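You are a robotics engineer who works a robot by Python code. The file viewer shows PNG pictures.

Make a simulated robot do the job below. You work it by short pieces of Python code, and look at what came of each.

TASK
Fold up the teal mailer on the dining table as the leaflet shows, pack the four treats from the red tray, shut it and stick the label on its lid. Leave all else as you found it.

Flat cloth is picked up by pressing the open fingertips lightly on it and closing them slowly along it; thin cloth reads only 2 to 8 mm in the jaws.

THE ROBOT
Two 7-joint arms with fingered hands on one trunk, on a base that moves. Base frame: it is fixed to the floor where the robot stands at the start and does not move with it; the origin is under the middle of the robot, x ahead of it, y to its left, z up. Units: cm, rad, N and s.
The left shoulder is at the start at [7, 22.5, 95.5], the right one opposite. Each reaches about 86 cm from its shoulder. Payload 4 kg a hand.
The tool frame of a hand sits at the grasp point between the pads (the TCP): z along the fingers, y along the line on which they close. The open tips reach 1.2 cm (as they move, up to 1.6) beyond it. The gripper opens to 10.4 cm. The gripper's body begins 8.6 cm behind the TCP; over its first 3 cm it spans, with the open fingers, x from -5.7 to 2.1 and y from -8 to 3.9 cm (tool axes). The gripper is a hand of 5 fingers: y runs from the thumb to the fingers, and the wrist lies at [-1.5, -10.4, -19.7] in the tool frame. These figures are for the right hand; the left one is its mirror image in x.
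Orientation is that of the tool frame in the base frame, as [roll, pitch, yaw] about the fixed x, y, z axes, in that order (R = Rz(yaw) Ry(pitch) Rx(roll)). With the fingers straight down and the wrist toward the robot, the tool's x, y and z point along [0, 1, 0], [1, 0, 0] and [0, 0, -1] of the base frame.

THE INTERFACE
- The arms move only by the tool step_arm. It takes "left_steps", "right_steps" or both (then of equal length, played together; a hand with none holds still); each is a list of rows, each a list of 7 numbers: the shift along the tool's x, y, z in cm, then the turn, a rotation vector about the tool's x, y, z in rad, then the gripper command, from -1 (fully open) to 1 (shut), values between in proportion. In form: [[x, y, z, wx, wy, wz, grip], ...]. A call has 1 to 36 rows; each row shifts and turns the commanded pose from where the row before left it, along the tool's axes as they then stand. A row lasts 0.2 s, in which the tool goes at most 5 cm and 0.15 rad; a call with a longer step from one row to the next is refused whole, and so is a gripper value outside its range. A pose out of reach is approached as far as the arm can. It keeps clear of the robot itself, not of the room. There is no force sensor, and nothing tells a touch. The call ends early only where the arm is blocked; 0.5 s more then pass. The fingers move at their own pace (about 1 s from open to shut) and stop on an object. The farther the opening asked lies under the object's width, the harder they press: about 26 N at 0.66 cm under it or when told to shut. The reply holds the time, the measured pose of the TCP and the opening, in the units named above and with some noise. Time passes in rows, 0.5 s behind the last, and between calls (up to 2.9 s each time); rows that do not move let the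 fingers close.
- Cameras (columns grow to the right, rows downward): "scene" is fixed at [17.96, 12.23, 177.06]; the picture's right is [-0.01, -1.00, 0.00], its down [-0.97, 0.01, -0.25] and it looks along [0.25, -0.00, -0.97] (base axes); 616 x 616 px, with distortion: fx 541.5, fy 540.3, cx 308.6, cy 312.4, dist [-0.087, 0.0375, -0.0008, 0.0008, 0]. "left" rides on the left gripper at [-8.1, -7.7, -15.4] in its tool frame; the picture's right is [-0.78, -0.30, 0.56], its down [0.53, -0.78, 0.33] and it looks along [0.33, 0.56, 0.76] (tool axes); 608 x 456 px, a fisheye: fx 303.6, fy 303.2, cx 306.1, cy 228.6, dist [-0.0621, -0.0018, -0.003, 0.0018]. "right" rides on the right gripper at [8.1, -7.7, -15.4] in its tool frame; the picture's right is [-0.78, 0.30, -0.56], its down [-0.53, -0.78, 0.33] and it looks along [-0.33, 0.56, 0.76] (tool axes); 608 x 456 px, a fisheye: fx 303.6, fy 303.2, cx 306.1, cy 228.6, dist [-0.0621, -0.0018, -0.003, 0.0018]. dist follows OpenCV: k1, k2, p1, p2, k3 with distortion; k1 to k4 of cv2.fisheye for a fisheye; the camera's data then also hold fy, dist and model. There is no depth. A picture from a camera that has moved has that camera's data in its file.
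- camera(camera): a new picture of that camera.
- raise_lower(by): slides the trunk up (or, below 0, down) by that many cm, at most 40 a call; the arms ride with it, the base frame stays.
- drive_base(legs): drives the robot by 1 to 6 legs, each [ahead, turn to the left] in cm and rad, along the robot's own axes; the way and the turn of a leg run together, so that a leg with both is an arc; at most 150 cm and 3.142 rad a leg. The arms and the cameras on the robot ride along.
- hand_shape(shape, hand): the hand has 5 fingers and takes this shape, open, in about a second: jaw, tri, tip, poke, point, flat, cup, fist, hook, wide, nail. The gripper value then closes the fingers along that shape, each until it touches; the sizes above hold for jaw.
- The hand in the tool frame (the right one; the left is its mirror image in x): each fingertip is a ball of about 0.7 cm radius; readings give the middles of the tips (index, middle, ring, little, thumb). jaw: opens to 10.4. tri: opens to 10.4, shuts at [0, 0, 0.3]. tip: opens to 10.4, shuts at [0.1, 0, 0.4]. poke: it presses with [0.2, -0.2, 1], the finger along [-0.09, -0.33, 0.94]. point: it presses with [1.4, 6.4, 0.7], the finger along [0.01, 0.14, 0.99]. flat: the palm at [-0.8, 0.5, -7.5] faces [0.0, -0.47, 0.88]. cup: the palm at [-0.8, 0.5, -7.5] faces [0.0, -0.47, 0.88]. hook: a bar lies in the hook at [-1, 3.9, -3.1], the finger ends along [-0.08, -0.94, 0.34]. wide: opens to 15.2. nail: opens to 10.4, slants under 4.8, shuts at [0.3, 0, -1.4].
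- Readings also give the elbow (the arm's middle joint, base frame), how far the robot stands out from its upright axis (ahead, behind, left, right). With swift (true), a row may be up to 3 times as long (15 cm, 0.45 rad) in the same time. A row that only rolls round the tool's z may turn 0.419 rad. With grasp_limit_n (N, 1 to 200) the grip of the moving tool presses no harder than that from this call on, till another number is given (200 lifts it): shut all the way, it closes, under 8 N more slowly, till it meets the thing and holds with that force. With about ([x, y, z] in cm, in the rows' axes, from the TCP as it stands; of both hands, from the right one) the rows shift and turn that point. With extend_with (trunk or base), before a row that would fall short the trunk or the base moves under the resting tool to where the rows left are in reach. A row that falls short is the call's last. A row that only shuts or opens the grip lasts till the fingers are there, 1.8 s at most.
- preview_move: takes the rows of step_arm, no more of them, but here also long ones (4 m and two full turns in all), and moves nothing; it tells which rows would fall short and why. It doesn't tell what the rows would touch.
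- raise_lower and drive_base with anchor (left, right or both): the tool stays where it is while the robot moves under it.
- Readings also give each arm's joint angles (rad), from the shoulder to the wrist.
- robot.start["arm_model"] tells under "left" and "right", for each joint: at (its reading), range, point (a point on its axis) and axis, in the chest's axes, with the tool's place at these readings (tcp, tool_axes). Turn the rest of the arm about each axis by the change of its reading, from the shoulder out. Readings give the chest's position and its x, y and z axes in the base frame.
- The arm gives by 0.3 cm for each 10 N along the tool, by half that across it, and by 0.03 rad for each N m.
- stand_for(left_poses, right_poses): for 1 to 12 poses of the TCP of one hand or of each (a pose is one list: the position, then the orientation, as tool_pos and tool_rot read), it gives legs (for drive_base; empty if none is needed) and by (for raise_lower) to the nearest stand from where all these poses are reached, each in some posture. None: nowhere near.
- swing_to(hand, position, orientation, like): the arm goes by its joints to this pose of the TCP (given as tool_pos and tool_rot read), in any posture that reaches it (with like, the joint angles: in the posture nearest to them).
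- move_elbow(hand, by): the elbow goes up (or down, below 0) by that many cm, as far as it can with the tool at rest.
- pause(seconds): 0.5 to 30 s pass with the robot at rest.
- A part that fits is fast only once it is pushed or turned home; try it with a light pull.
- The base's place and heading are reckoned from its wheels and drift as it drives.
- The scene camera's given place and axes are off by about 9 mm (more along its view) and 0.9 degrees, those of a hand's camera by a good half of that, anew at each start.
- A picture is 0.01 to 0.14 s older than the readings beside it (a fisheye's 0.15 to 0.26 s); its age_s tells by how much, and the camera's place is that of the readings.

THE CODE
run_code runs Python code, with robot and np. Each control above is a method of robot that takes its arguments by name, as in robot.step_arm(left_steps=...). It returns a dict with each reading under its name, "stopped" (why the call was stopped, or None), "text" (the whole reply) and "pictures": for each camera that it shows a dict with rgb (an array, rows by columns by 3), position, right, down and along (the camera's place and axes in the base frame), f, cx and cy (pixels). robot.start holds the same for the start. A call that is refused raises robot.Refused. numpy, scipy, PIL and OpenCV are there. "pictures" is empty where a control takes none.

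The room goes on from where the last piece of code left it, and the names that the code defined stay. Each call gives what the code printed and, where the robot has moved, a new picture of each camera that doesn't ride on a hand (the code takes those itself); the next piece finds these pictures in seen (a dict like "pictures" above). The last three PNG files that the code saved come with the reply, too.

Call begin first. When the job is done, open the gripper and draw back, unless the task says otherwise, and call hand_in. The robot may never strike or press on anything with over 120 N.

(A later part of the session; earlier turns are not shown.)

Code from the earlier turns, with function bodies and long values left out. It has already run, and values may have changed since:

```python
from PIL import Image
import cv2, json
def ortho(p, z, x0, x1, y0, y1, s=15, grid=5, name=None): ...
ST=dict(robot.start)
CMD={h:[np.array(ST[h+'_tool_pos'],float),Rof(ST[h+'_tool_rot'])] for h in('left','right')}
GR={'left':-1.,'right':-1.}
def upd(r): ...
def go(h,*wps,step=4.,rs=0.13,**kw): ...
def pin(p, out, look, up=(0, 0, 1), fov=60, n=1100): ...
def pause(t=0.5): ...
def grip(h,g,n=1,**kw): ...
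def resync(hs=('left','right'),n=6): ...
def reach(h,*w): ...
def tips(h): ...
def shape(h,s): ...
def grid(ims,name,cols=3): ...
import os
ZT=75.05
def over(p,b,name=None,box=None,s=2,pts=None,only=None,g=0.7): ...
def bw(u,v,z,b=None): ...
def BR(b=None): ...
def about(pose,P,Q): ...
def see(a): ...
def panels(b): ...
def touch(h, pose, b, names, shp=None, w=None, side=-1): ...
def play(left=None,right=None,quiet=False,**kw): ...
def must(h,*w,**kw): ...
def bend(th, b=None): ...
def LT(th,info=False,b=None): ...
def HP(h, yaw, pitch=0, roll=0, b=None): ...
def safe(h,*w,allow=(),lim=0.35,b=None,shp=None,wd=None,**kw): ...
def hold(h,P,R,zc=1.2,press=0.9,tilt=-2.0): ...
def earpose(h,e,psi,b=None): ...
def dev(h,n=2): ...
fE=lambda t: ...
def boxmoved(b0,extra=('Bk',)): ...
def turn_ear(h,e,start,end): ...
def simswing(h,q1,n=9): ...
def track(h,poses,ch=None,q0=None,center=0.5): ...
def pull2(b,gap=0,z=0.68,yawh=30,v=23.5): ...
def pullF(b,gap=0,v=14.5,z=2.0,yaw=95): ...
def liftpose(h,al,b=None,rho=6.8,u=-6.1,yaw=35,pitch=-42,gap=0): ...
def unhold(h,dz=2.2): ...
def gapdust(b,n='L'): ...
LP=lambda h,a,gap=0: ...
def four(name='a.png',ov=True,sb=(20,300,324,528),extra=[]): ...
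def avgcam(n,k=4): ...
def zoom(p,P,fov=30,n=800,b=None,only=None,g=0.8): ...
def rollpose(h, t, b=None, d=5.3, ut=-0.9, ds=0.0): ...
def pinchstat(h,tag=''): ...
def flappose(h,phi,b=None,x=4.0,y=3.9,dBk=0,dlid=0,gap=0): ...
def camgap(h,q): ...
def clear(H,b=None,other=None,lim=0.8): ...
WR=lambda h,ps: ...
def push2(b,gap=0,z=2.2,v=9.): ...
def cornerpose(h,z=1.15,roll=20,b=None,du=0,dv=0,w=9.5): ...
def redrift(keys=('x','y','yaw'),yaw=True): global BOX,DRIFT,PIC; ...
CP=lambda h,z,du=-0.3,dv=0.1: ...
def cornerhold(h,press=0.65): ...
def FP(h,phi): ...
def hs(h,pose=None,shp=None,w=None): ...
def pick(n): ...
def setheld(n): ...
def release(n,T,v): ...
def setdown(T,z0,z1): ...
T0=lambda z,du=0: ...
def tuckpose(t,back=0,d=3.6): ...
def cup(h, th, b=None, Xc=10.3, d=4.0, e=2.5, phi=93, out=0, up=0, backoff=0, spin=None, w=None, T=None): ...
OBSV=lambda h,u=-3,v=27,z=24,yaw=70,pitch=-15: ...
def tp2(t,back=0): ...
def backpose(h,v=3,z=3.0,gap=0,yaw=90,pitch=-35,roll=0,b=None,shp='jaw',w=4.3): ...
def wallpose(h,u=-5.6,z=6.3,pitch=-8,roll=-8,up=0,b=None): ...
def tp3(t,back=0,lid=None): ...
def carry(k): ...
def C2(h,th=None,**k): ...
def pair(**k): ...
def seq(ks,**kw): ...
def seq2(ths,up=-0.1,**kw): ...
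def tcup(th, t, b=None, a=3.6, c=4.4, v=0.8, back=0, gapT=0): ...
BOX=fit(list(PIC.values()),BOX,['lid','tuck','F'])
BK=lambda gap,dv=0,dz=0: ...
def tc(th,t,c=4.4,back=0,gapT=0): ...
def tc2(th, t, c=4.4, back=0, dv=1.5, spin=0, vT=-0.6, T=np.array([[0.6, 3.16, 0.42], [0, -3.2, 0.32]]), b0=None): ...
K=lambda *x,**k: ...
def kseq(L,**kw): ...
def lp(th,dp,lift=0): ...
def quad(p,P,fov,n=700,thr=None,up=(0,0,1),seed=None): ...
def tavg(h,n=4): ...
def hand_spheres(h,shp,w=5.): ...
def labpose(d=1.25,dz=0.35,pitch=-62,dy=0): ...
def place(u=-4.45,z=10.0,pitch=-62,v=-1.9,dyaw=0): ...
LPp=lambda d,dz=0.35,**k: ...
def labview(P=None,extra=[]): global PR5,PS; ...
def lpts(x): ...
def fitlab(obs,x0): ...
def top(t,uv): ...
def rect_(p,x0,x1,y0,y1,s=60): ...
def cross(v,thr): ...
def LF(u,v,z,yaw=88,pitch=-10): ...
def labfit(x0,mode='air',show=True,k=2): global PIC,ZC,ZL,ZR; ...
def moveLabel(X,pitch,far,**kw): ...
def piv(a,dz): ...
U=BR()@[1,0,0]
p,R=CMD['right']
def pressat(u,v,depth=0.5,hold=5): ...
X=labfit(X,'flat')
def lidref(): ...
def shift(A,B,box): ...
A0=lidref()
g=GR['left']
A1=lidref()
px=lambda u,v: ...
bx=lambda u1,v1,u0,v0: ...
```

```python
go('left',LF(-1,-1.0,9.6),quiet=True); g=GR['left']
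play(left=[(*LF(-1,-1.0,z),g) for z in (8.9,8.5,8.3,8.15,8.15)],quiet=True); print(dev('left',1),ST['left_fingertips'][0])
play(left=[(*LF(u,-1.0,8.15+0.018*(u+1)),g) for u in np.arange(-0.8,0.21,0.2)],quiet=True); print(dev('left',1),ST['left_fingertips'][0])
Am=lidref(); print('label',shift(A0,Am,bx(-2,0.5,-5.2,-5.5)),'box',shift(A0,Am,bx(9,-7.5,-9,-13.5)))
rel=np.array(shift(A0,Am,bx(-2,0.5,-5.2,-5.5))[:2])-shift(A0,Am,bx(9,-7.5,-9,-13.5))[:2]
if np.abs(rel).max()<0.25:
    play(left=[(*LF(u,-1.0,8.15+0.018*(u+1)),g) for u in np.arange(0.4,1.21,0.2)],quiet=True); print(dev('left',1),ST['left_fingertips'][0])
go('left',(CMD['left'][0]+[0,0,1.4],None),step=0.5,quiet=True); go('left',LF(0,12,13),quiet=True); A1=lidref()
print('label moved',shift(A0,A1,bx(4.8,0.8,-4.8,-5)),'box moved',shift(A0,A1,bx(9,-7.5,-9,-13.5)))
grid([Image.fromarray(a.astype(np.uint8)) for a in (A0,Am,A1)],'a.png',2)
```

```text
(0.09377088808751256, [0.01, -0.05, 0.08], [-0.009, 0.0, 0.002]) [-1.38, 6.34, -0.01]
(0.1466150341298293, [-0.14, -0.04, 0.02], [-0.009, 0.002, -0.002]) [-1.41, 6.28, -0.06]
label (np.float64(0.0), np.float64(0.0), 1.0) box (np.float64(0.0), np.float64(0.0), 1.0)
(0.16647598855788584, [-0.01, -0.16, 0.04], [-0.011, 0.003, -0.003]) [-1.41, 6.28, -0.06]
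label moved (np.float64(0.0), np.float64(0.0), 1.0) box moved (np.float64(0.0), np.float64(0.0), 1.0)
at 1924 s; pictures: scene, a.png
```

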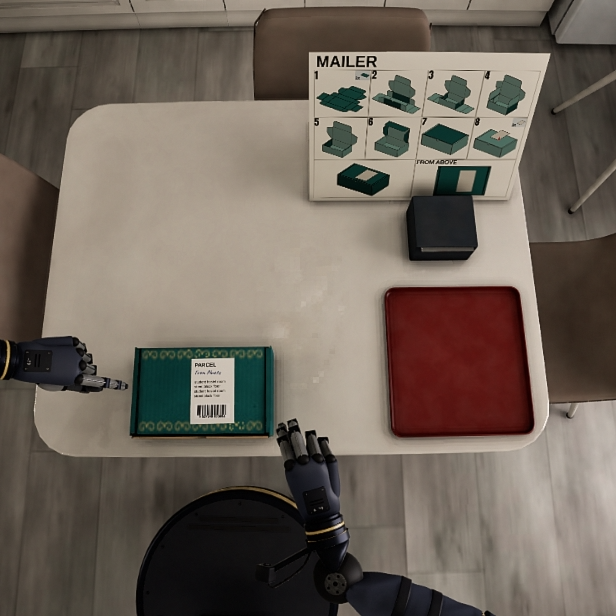

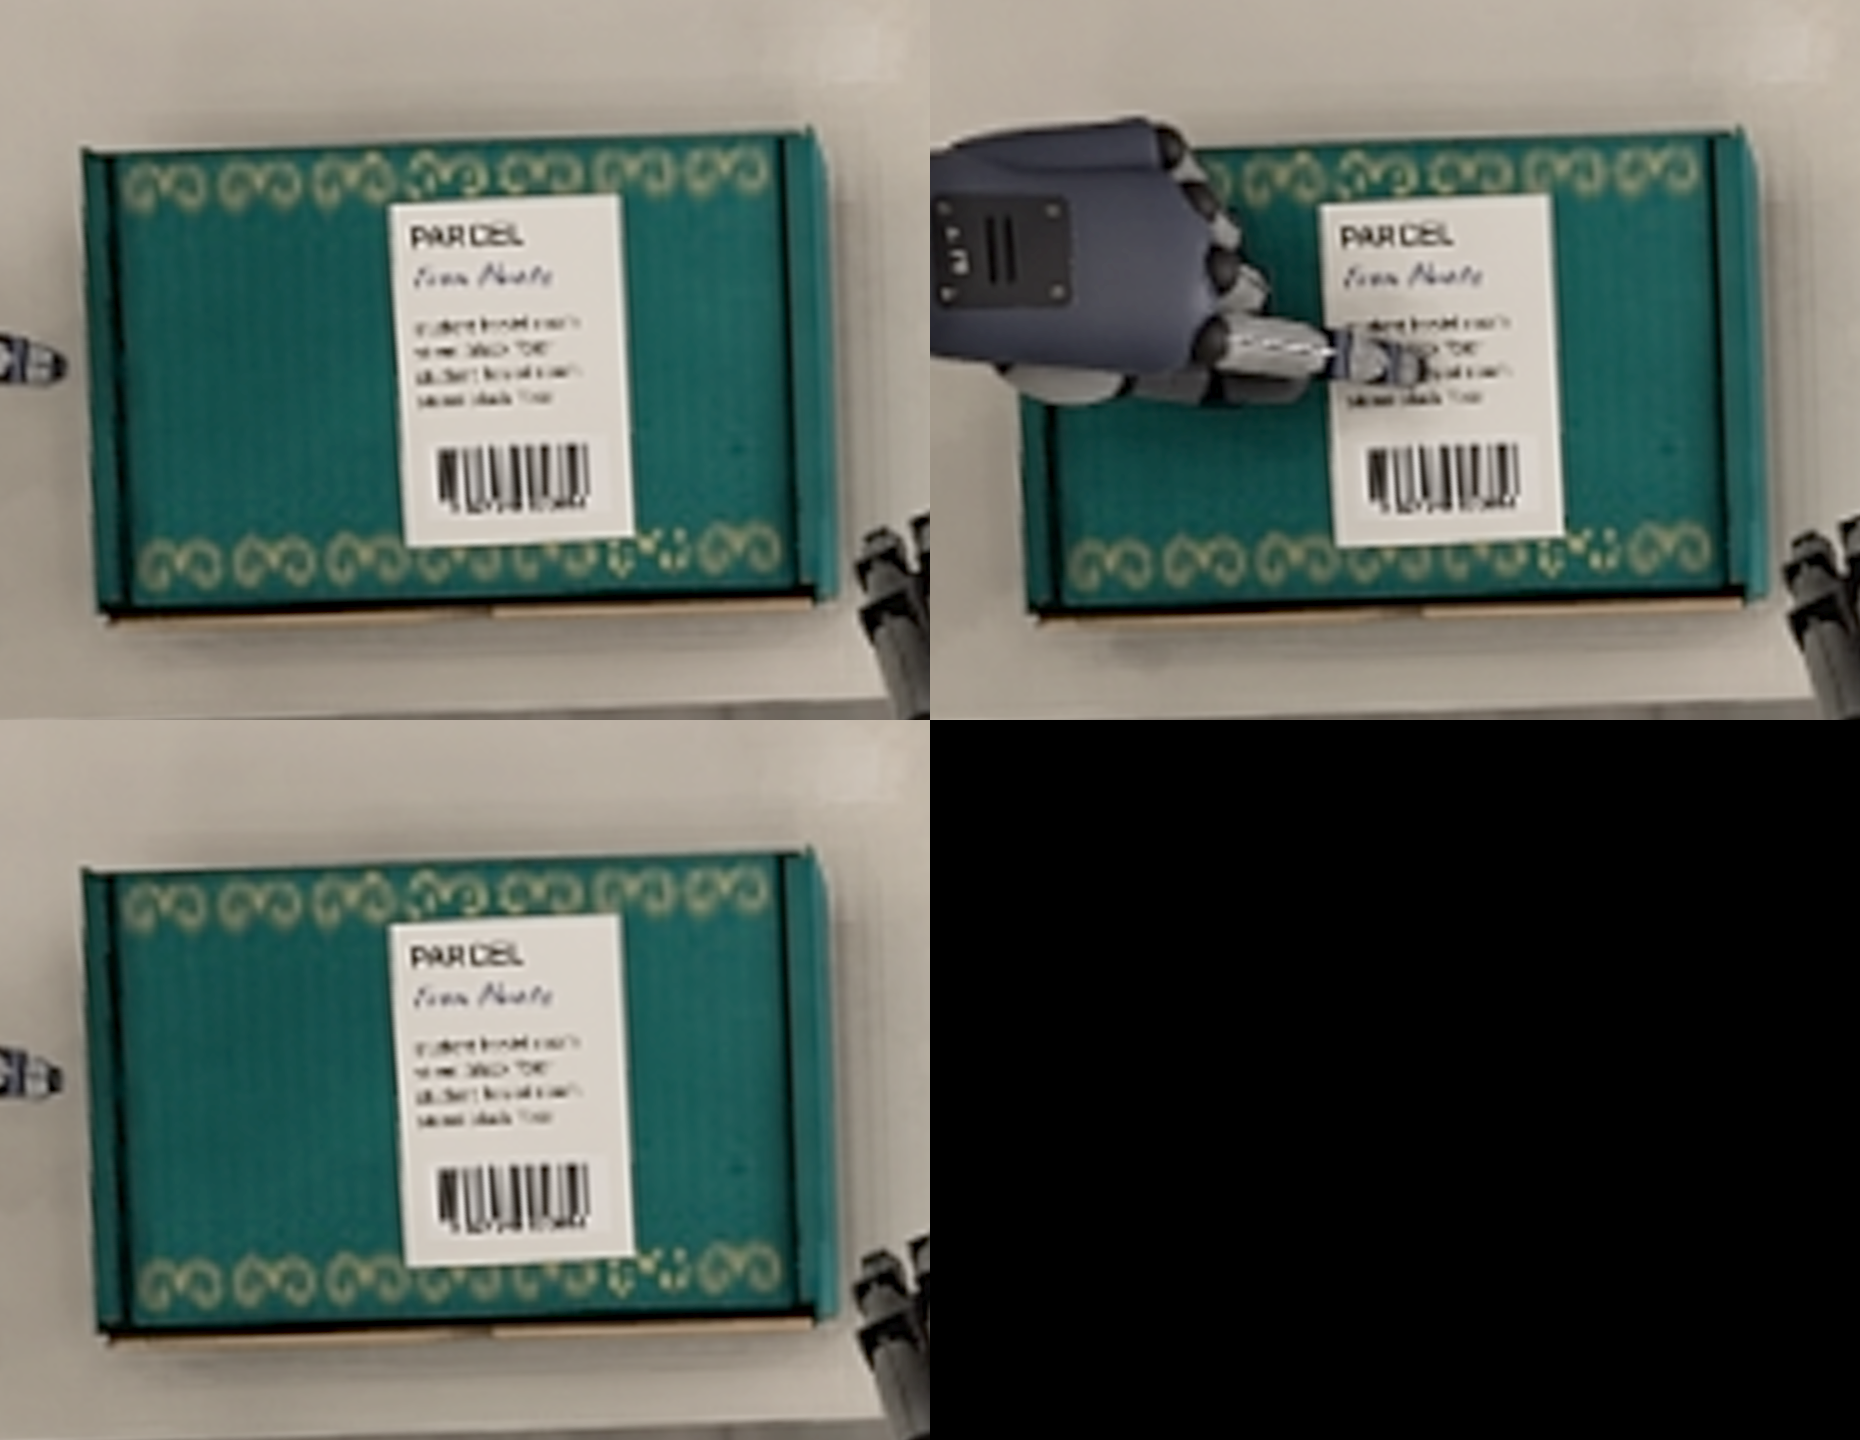

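```python
go('left',LF(0,-2.05,10),quiet=True); pressat(0,-2.05,1.1,hold=6)
go('left',LF(0,-2.05,10),step=0.6,quiet=True)
safe('left',LF(0,10,13),(bw(0,20,8),HP('left',90,-30)))
safe('right',(bw(-5,-24,15),HP('right',30,-45)),quiet=True)
print(reach('right',(bw(0,-20,9),HP('right',85,-30))))
PL=avgcam('left',4)
print((PL['position']-bw(0,0,0))@BR())
Z=pin(PL,'_q.png',bw(-1,12,4.5),fov=62,n=1000); os.remove('_q.png')
grid([over(Z,None,s=1,g=0.8),over(Z,BOX,s=1,g=0.8,only=['F','Bk','sL','lid'])],'a.png',2)
```

```text
(0, -2.05) [-0.1, -0.09, 0.47] [-0.034, 0.001, 0.001] [-0.28 -2.29  8.01]
left pos [27.93 51.06 82.96] err [-0.03  0.11 -0.09] rerr [-0.001, -0.001, 0.003] w 9.58 q [ 1.32  1.11 -1.9   1.55 -0.23  0.94  1.17] elb [  4.32  80.41 111.07]
(True, 'every row is in reach')
[-8.22 33.91 17.25]
at 1935 s; pictures: scene, a.png
```

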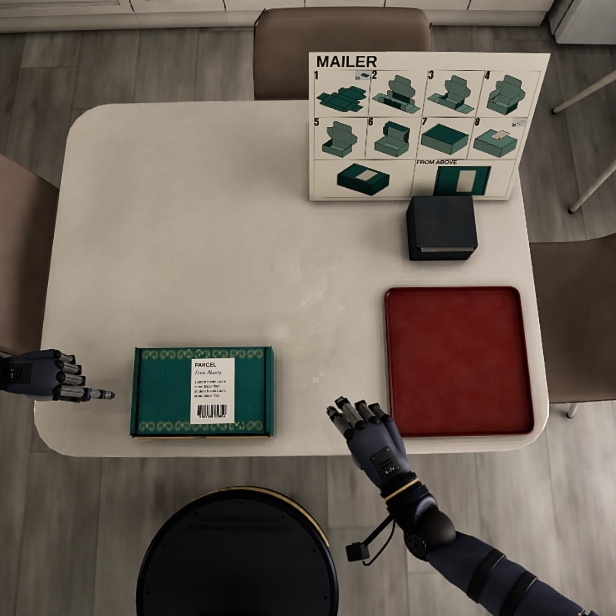

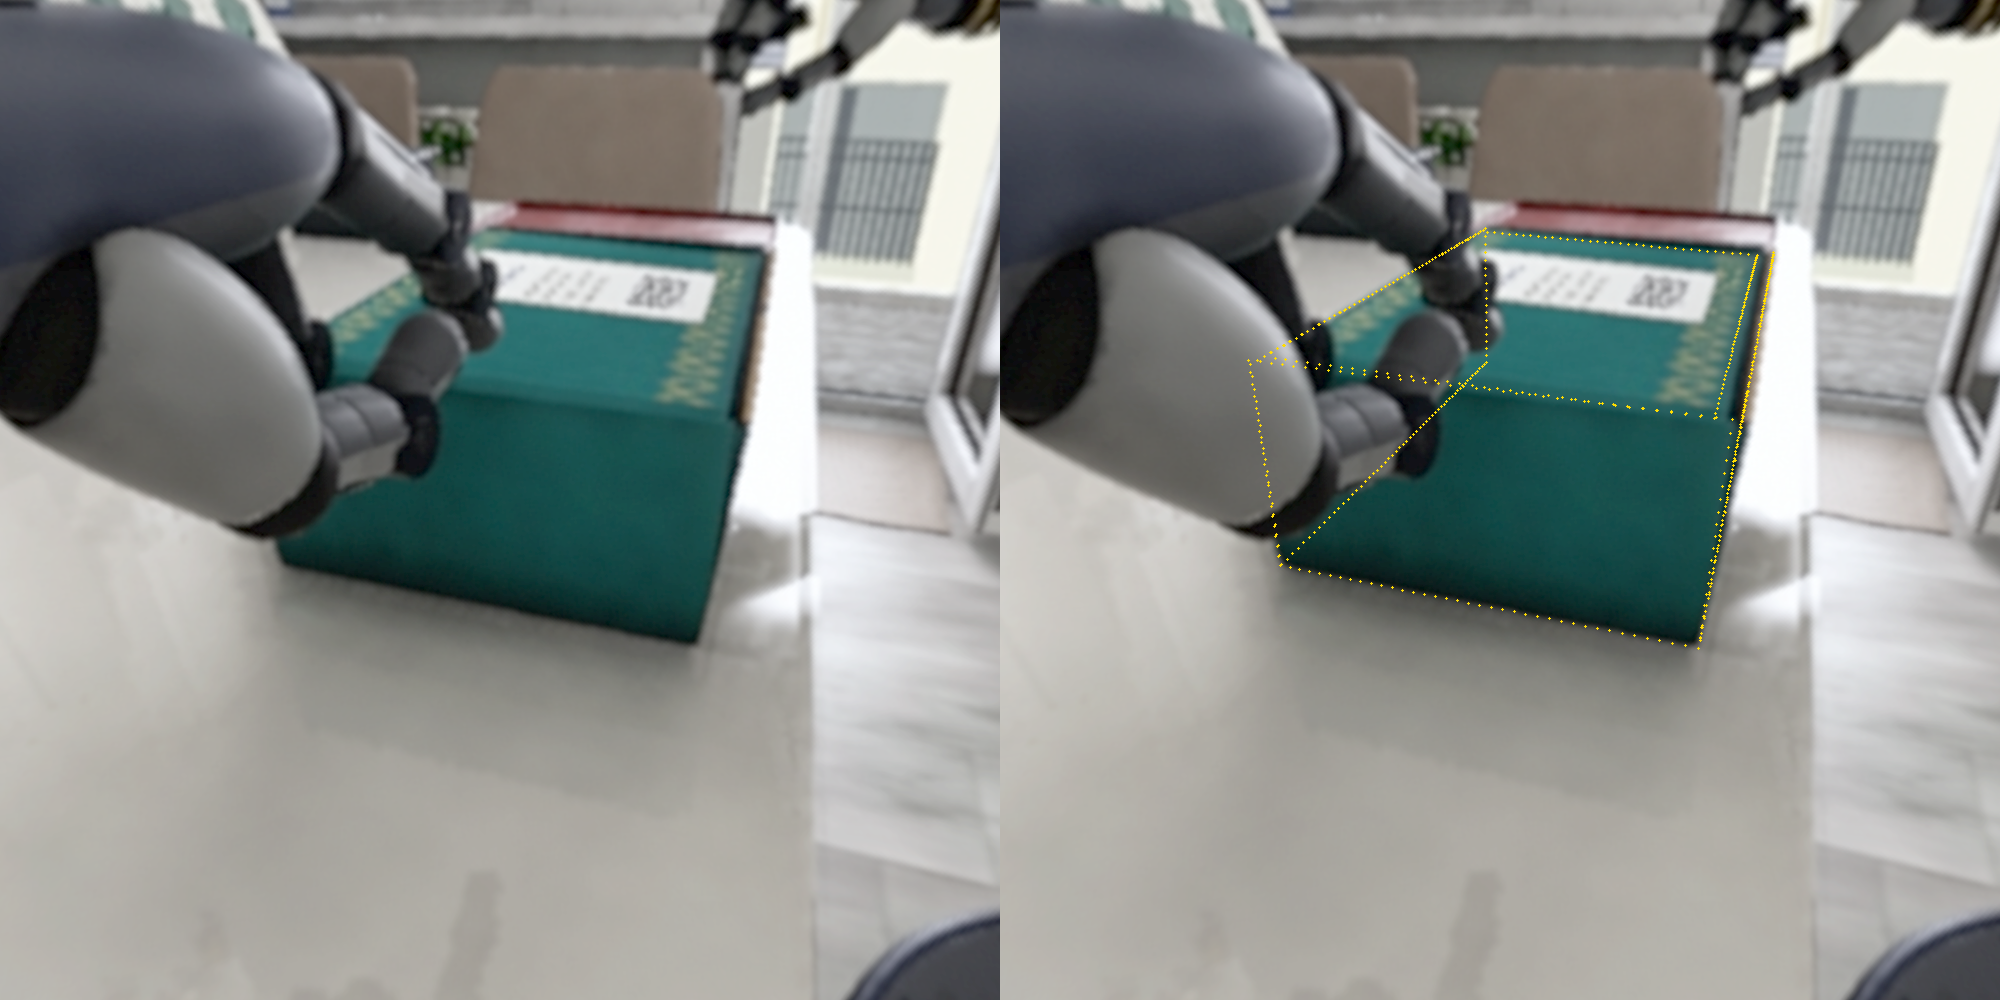

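```python
safe('left',(bw(-3,24,22),HP('left',80,-25)))
safe('right',(bw(-3,-28,24),HP('right',45,-25)))
r=upd(robot.drive_base(legs=[[-16,0]])); print(r['stopped'],ST['robot x, y, heading']); resync(n=5)
for h in ('left','right'):
    shape(h,'jaw'); pause(1.0); grip(h,-1,n=3,grasp_limit_n=200)
pause(20)
PS=avgcam('scene',4); S0=robot.start['pictures']['scene']['rgb']
D=np.abs(PS['rgb'].astype(int)-S0).max(2)
grid([Image.fromarray(a).resize((900,900),Image.LANCZOS) for a in (S0,PS['rgb'],np.clip(D*4,0,255).astype(np.uint8))]+[over(PS,None,None,(110,320,300,460),4.7)],'a.png',2)
PIC={n:avgcam(n,3) for n in ('right','left')}
grid([zoom(PIC['left'],bw(0,0,5),42,900),zoom(PIC['right'],bw(0,0,5),42,900)],'b.png',2)
```

```text
left pos [24.91 54.87 96.65] err [ 0.07  0.02 -0.4 ] rerr [-0.002, -0.002, 0.006] w 9.58 q [ 1.68  1.46 -1.86  1.92 -0.54  0.9   1.74] elb [ -5.83  84.61 115.67]
right pos [26.56  2.72 99.05] err [ 0.09 -0.16  0.  ] rerr [0.005, -0.005, -0.003] w 0.83 q [ 1.07  1.68 -1.19  2.23 -1.06  0.43  2.53] elb [-11.74 -25.86 116.06]
None [-33.12, 29.36, 0.005]
left bias [-15.48  -0.28  -0.44]
right bias [-15.61  -0.4   -0.02]
left jaw 9.7 [[-0.59, 5.81, 0.39], [1.06, 5.5, 0.39], [2.67, 5.07, 0.25], [4.39, 4.71, -1.37], [-0.12, -5.54, 0.26]] None
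left pos [ 9.34 54.58 96.63] err [-0.02  0.    0.02] rerr [0.0, 0.0, -0.0] w 10.11 q [ 1.94  1.45 -2.11  1.92 -0.5   0.9   1.73] elb [-20.76  84.14 115.66]
right jaw 9.8 [[0.59, 5.69, 0.28], [-1.1, 5.66, 0.42], [-2.66, 5.16, 0.22], [-4.3, 4.84, -1.43], [0.04, -5.81, 0.27]] None
right pos [10.85  2.45 99.04] err [-0.01 -0.03  0.01] rerr [-0.001, 0.002, -0.002] w 10.06 q [ 1.07  1.68 -1.19  2.23 -1.06  0.43  2.53] elb [-27.39 -26.29 116.16]
at 1969 s; pictures: scene, a.png, b.png
```

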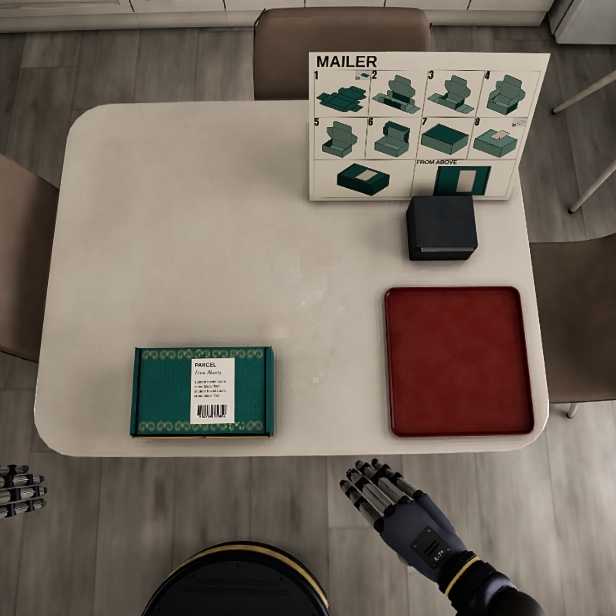

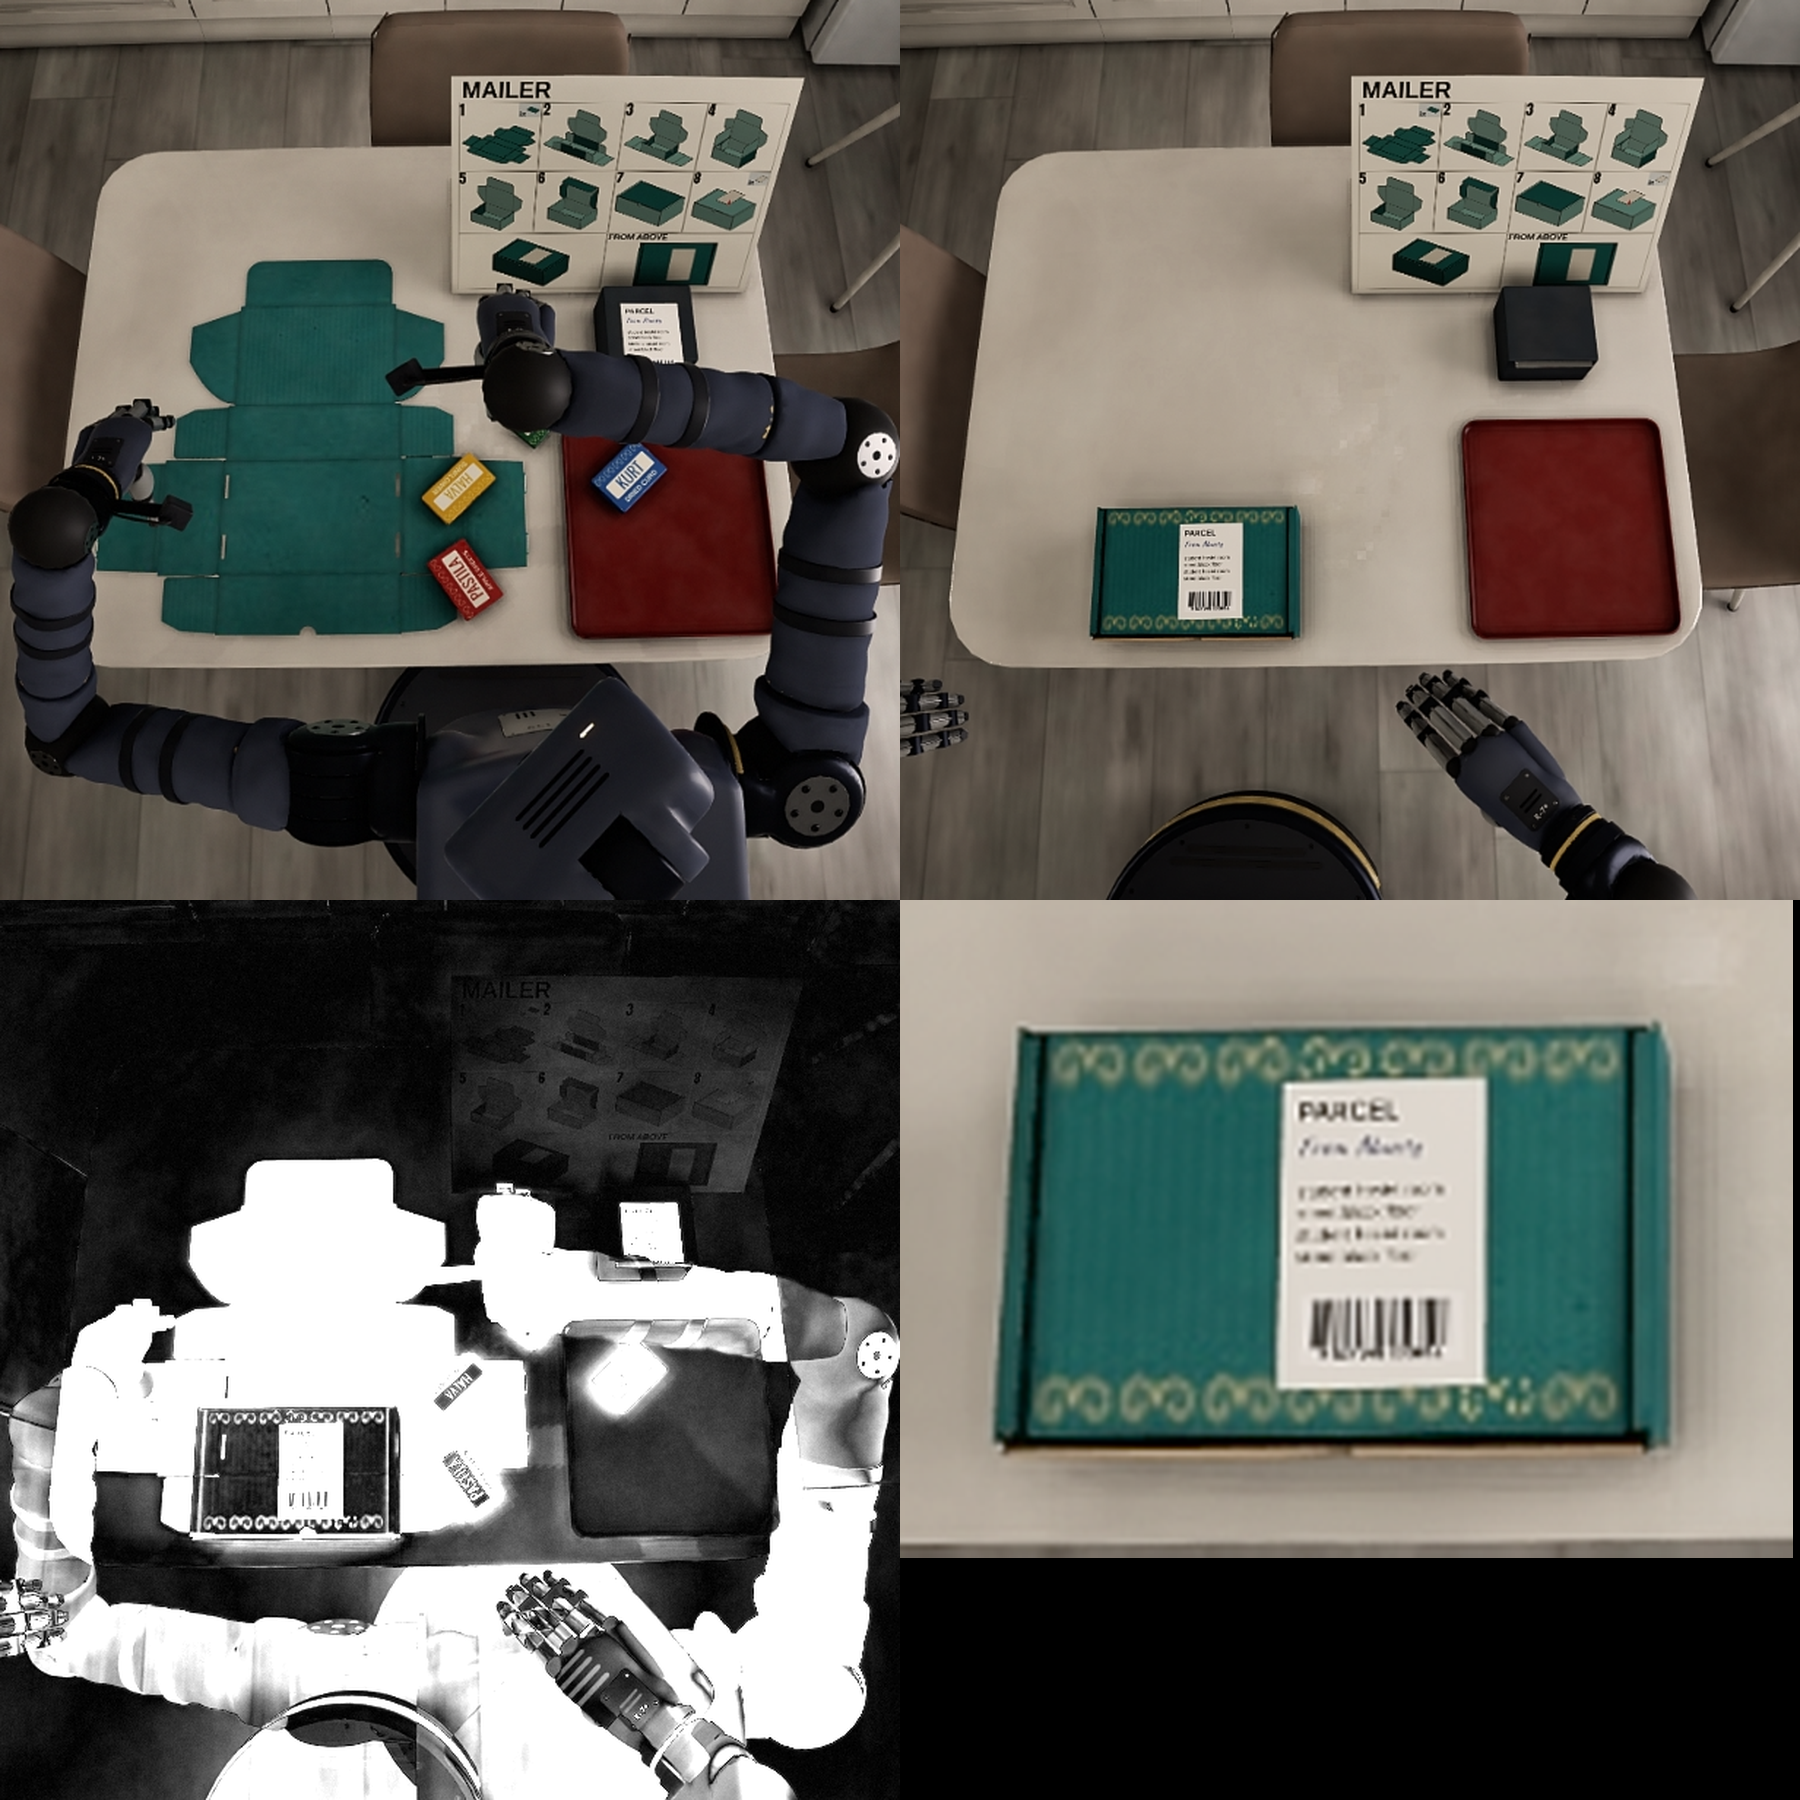

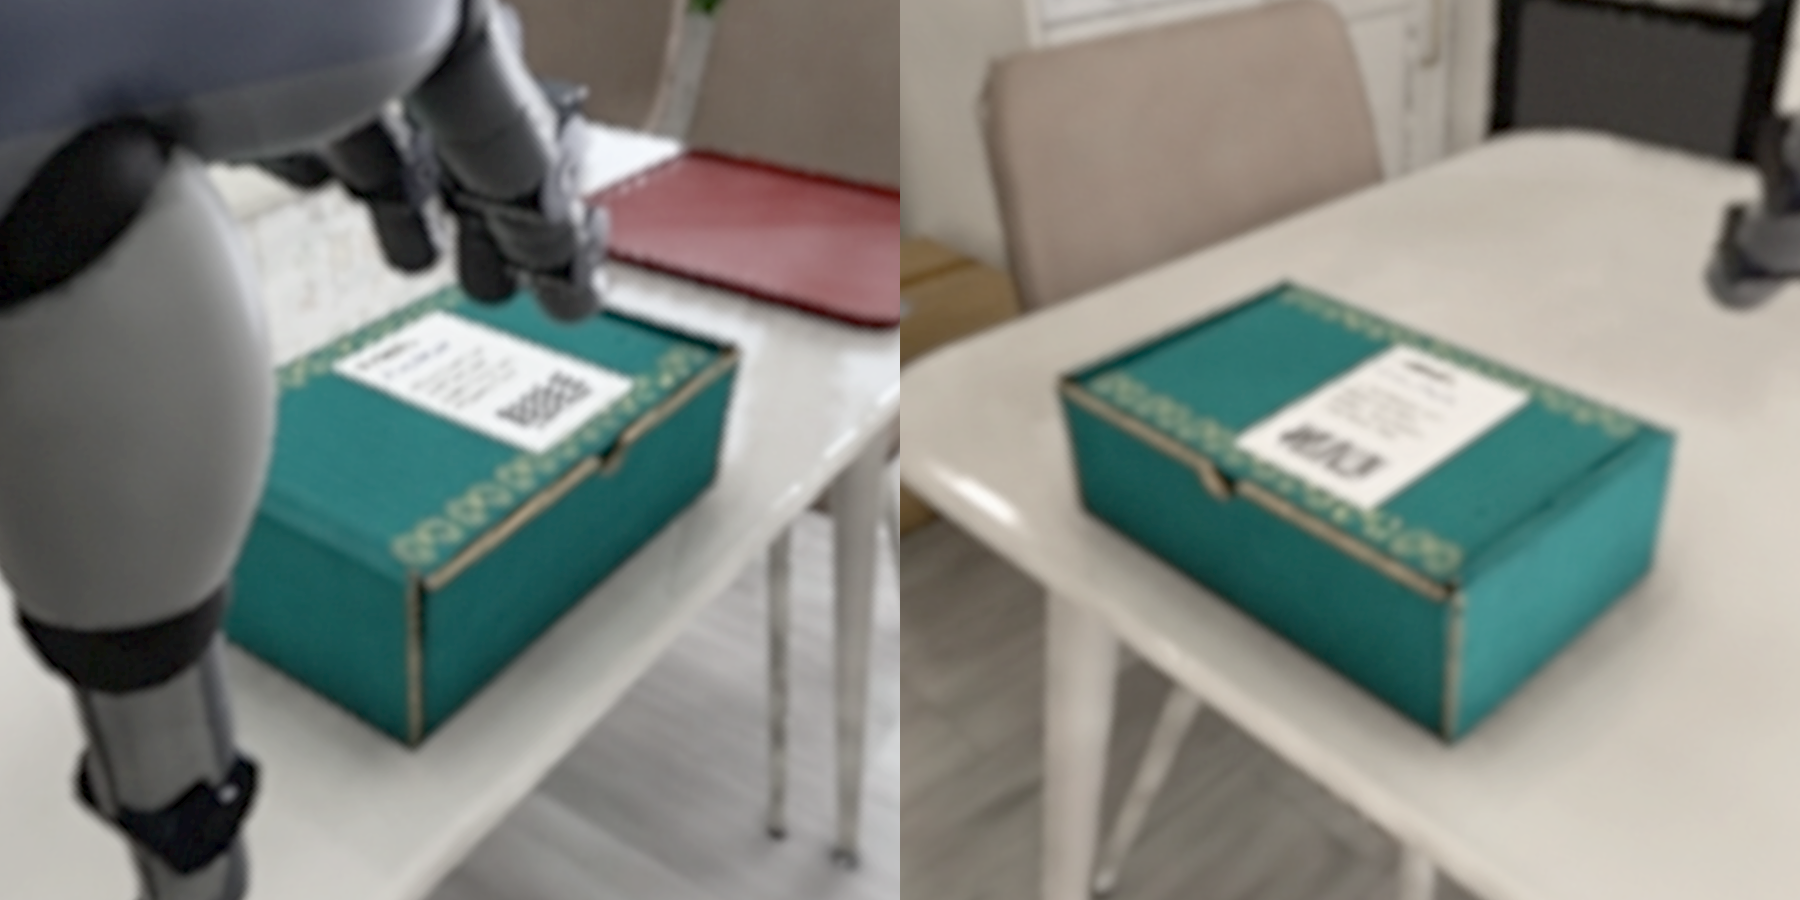

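Request:
hand_in()

```text
Handed in.
```

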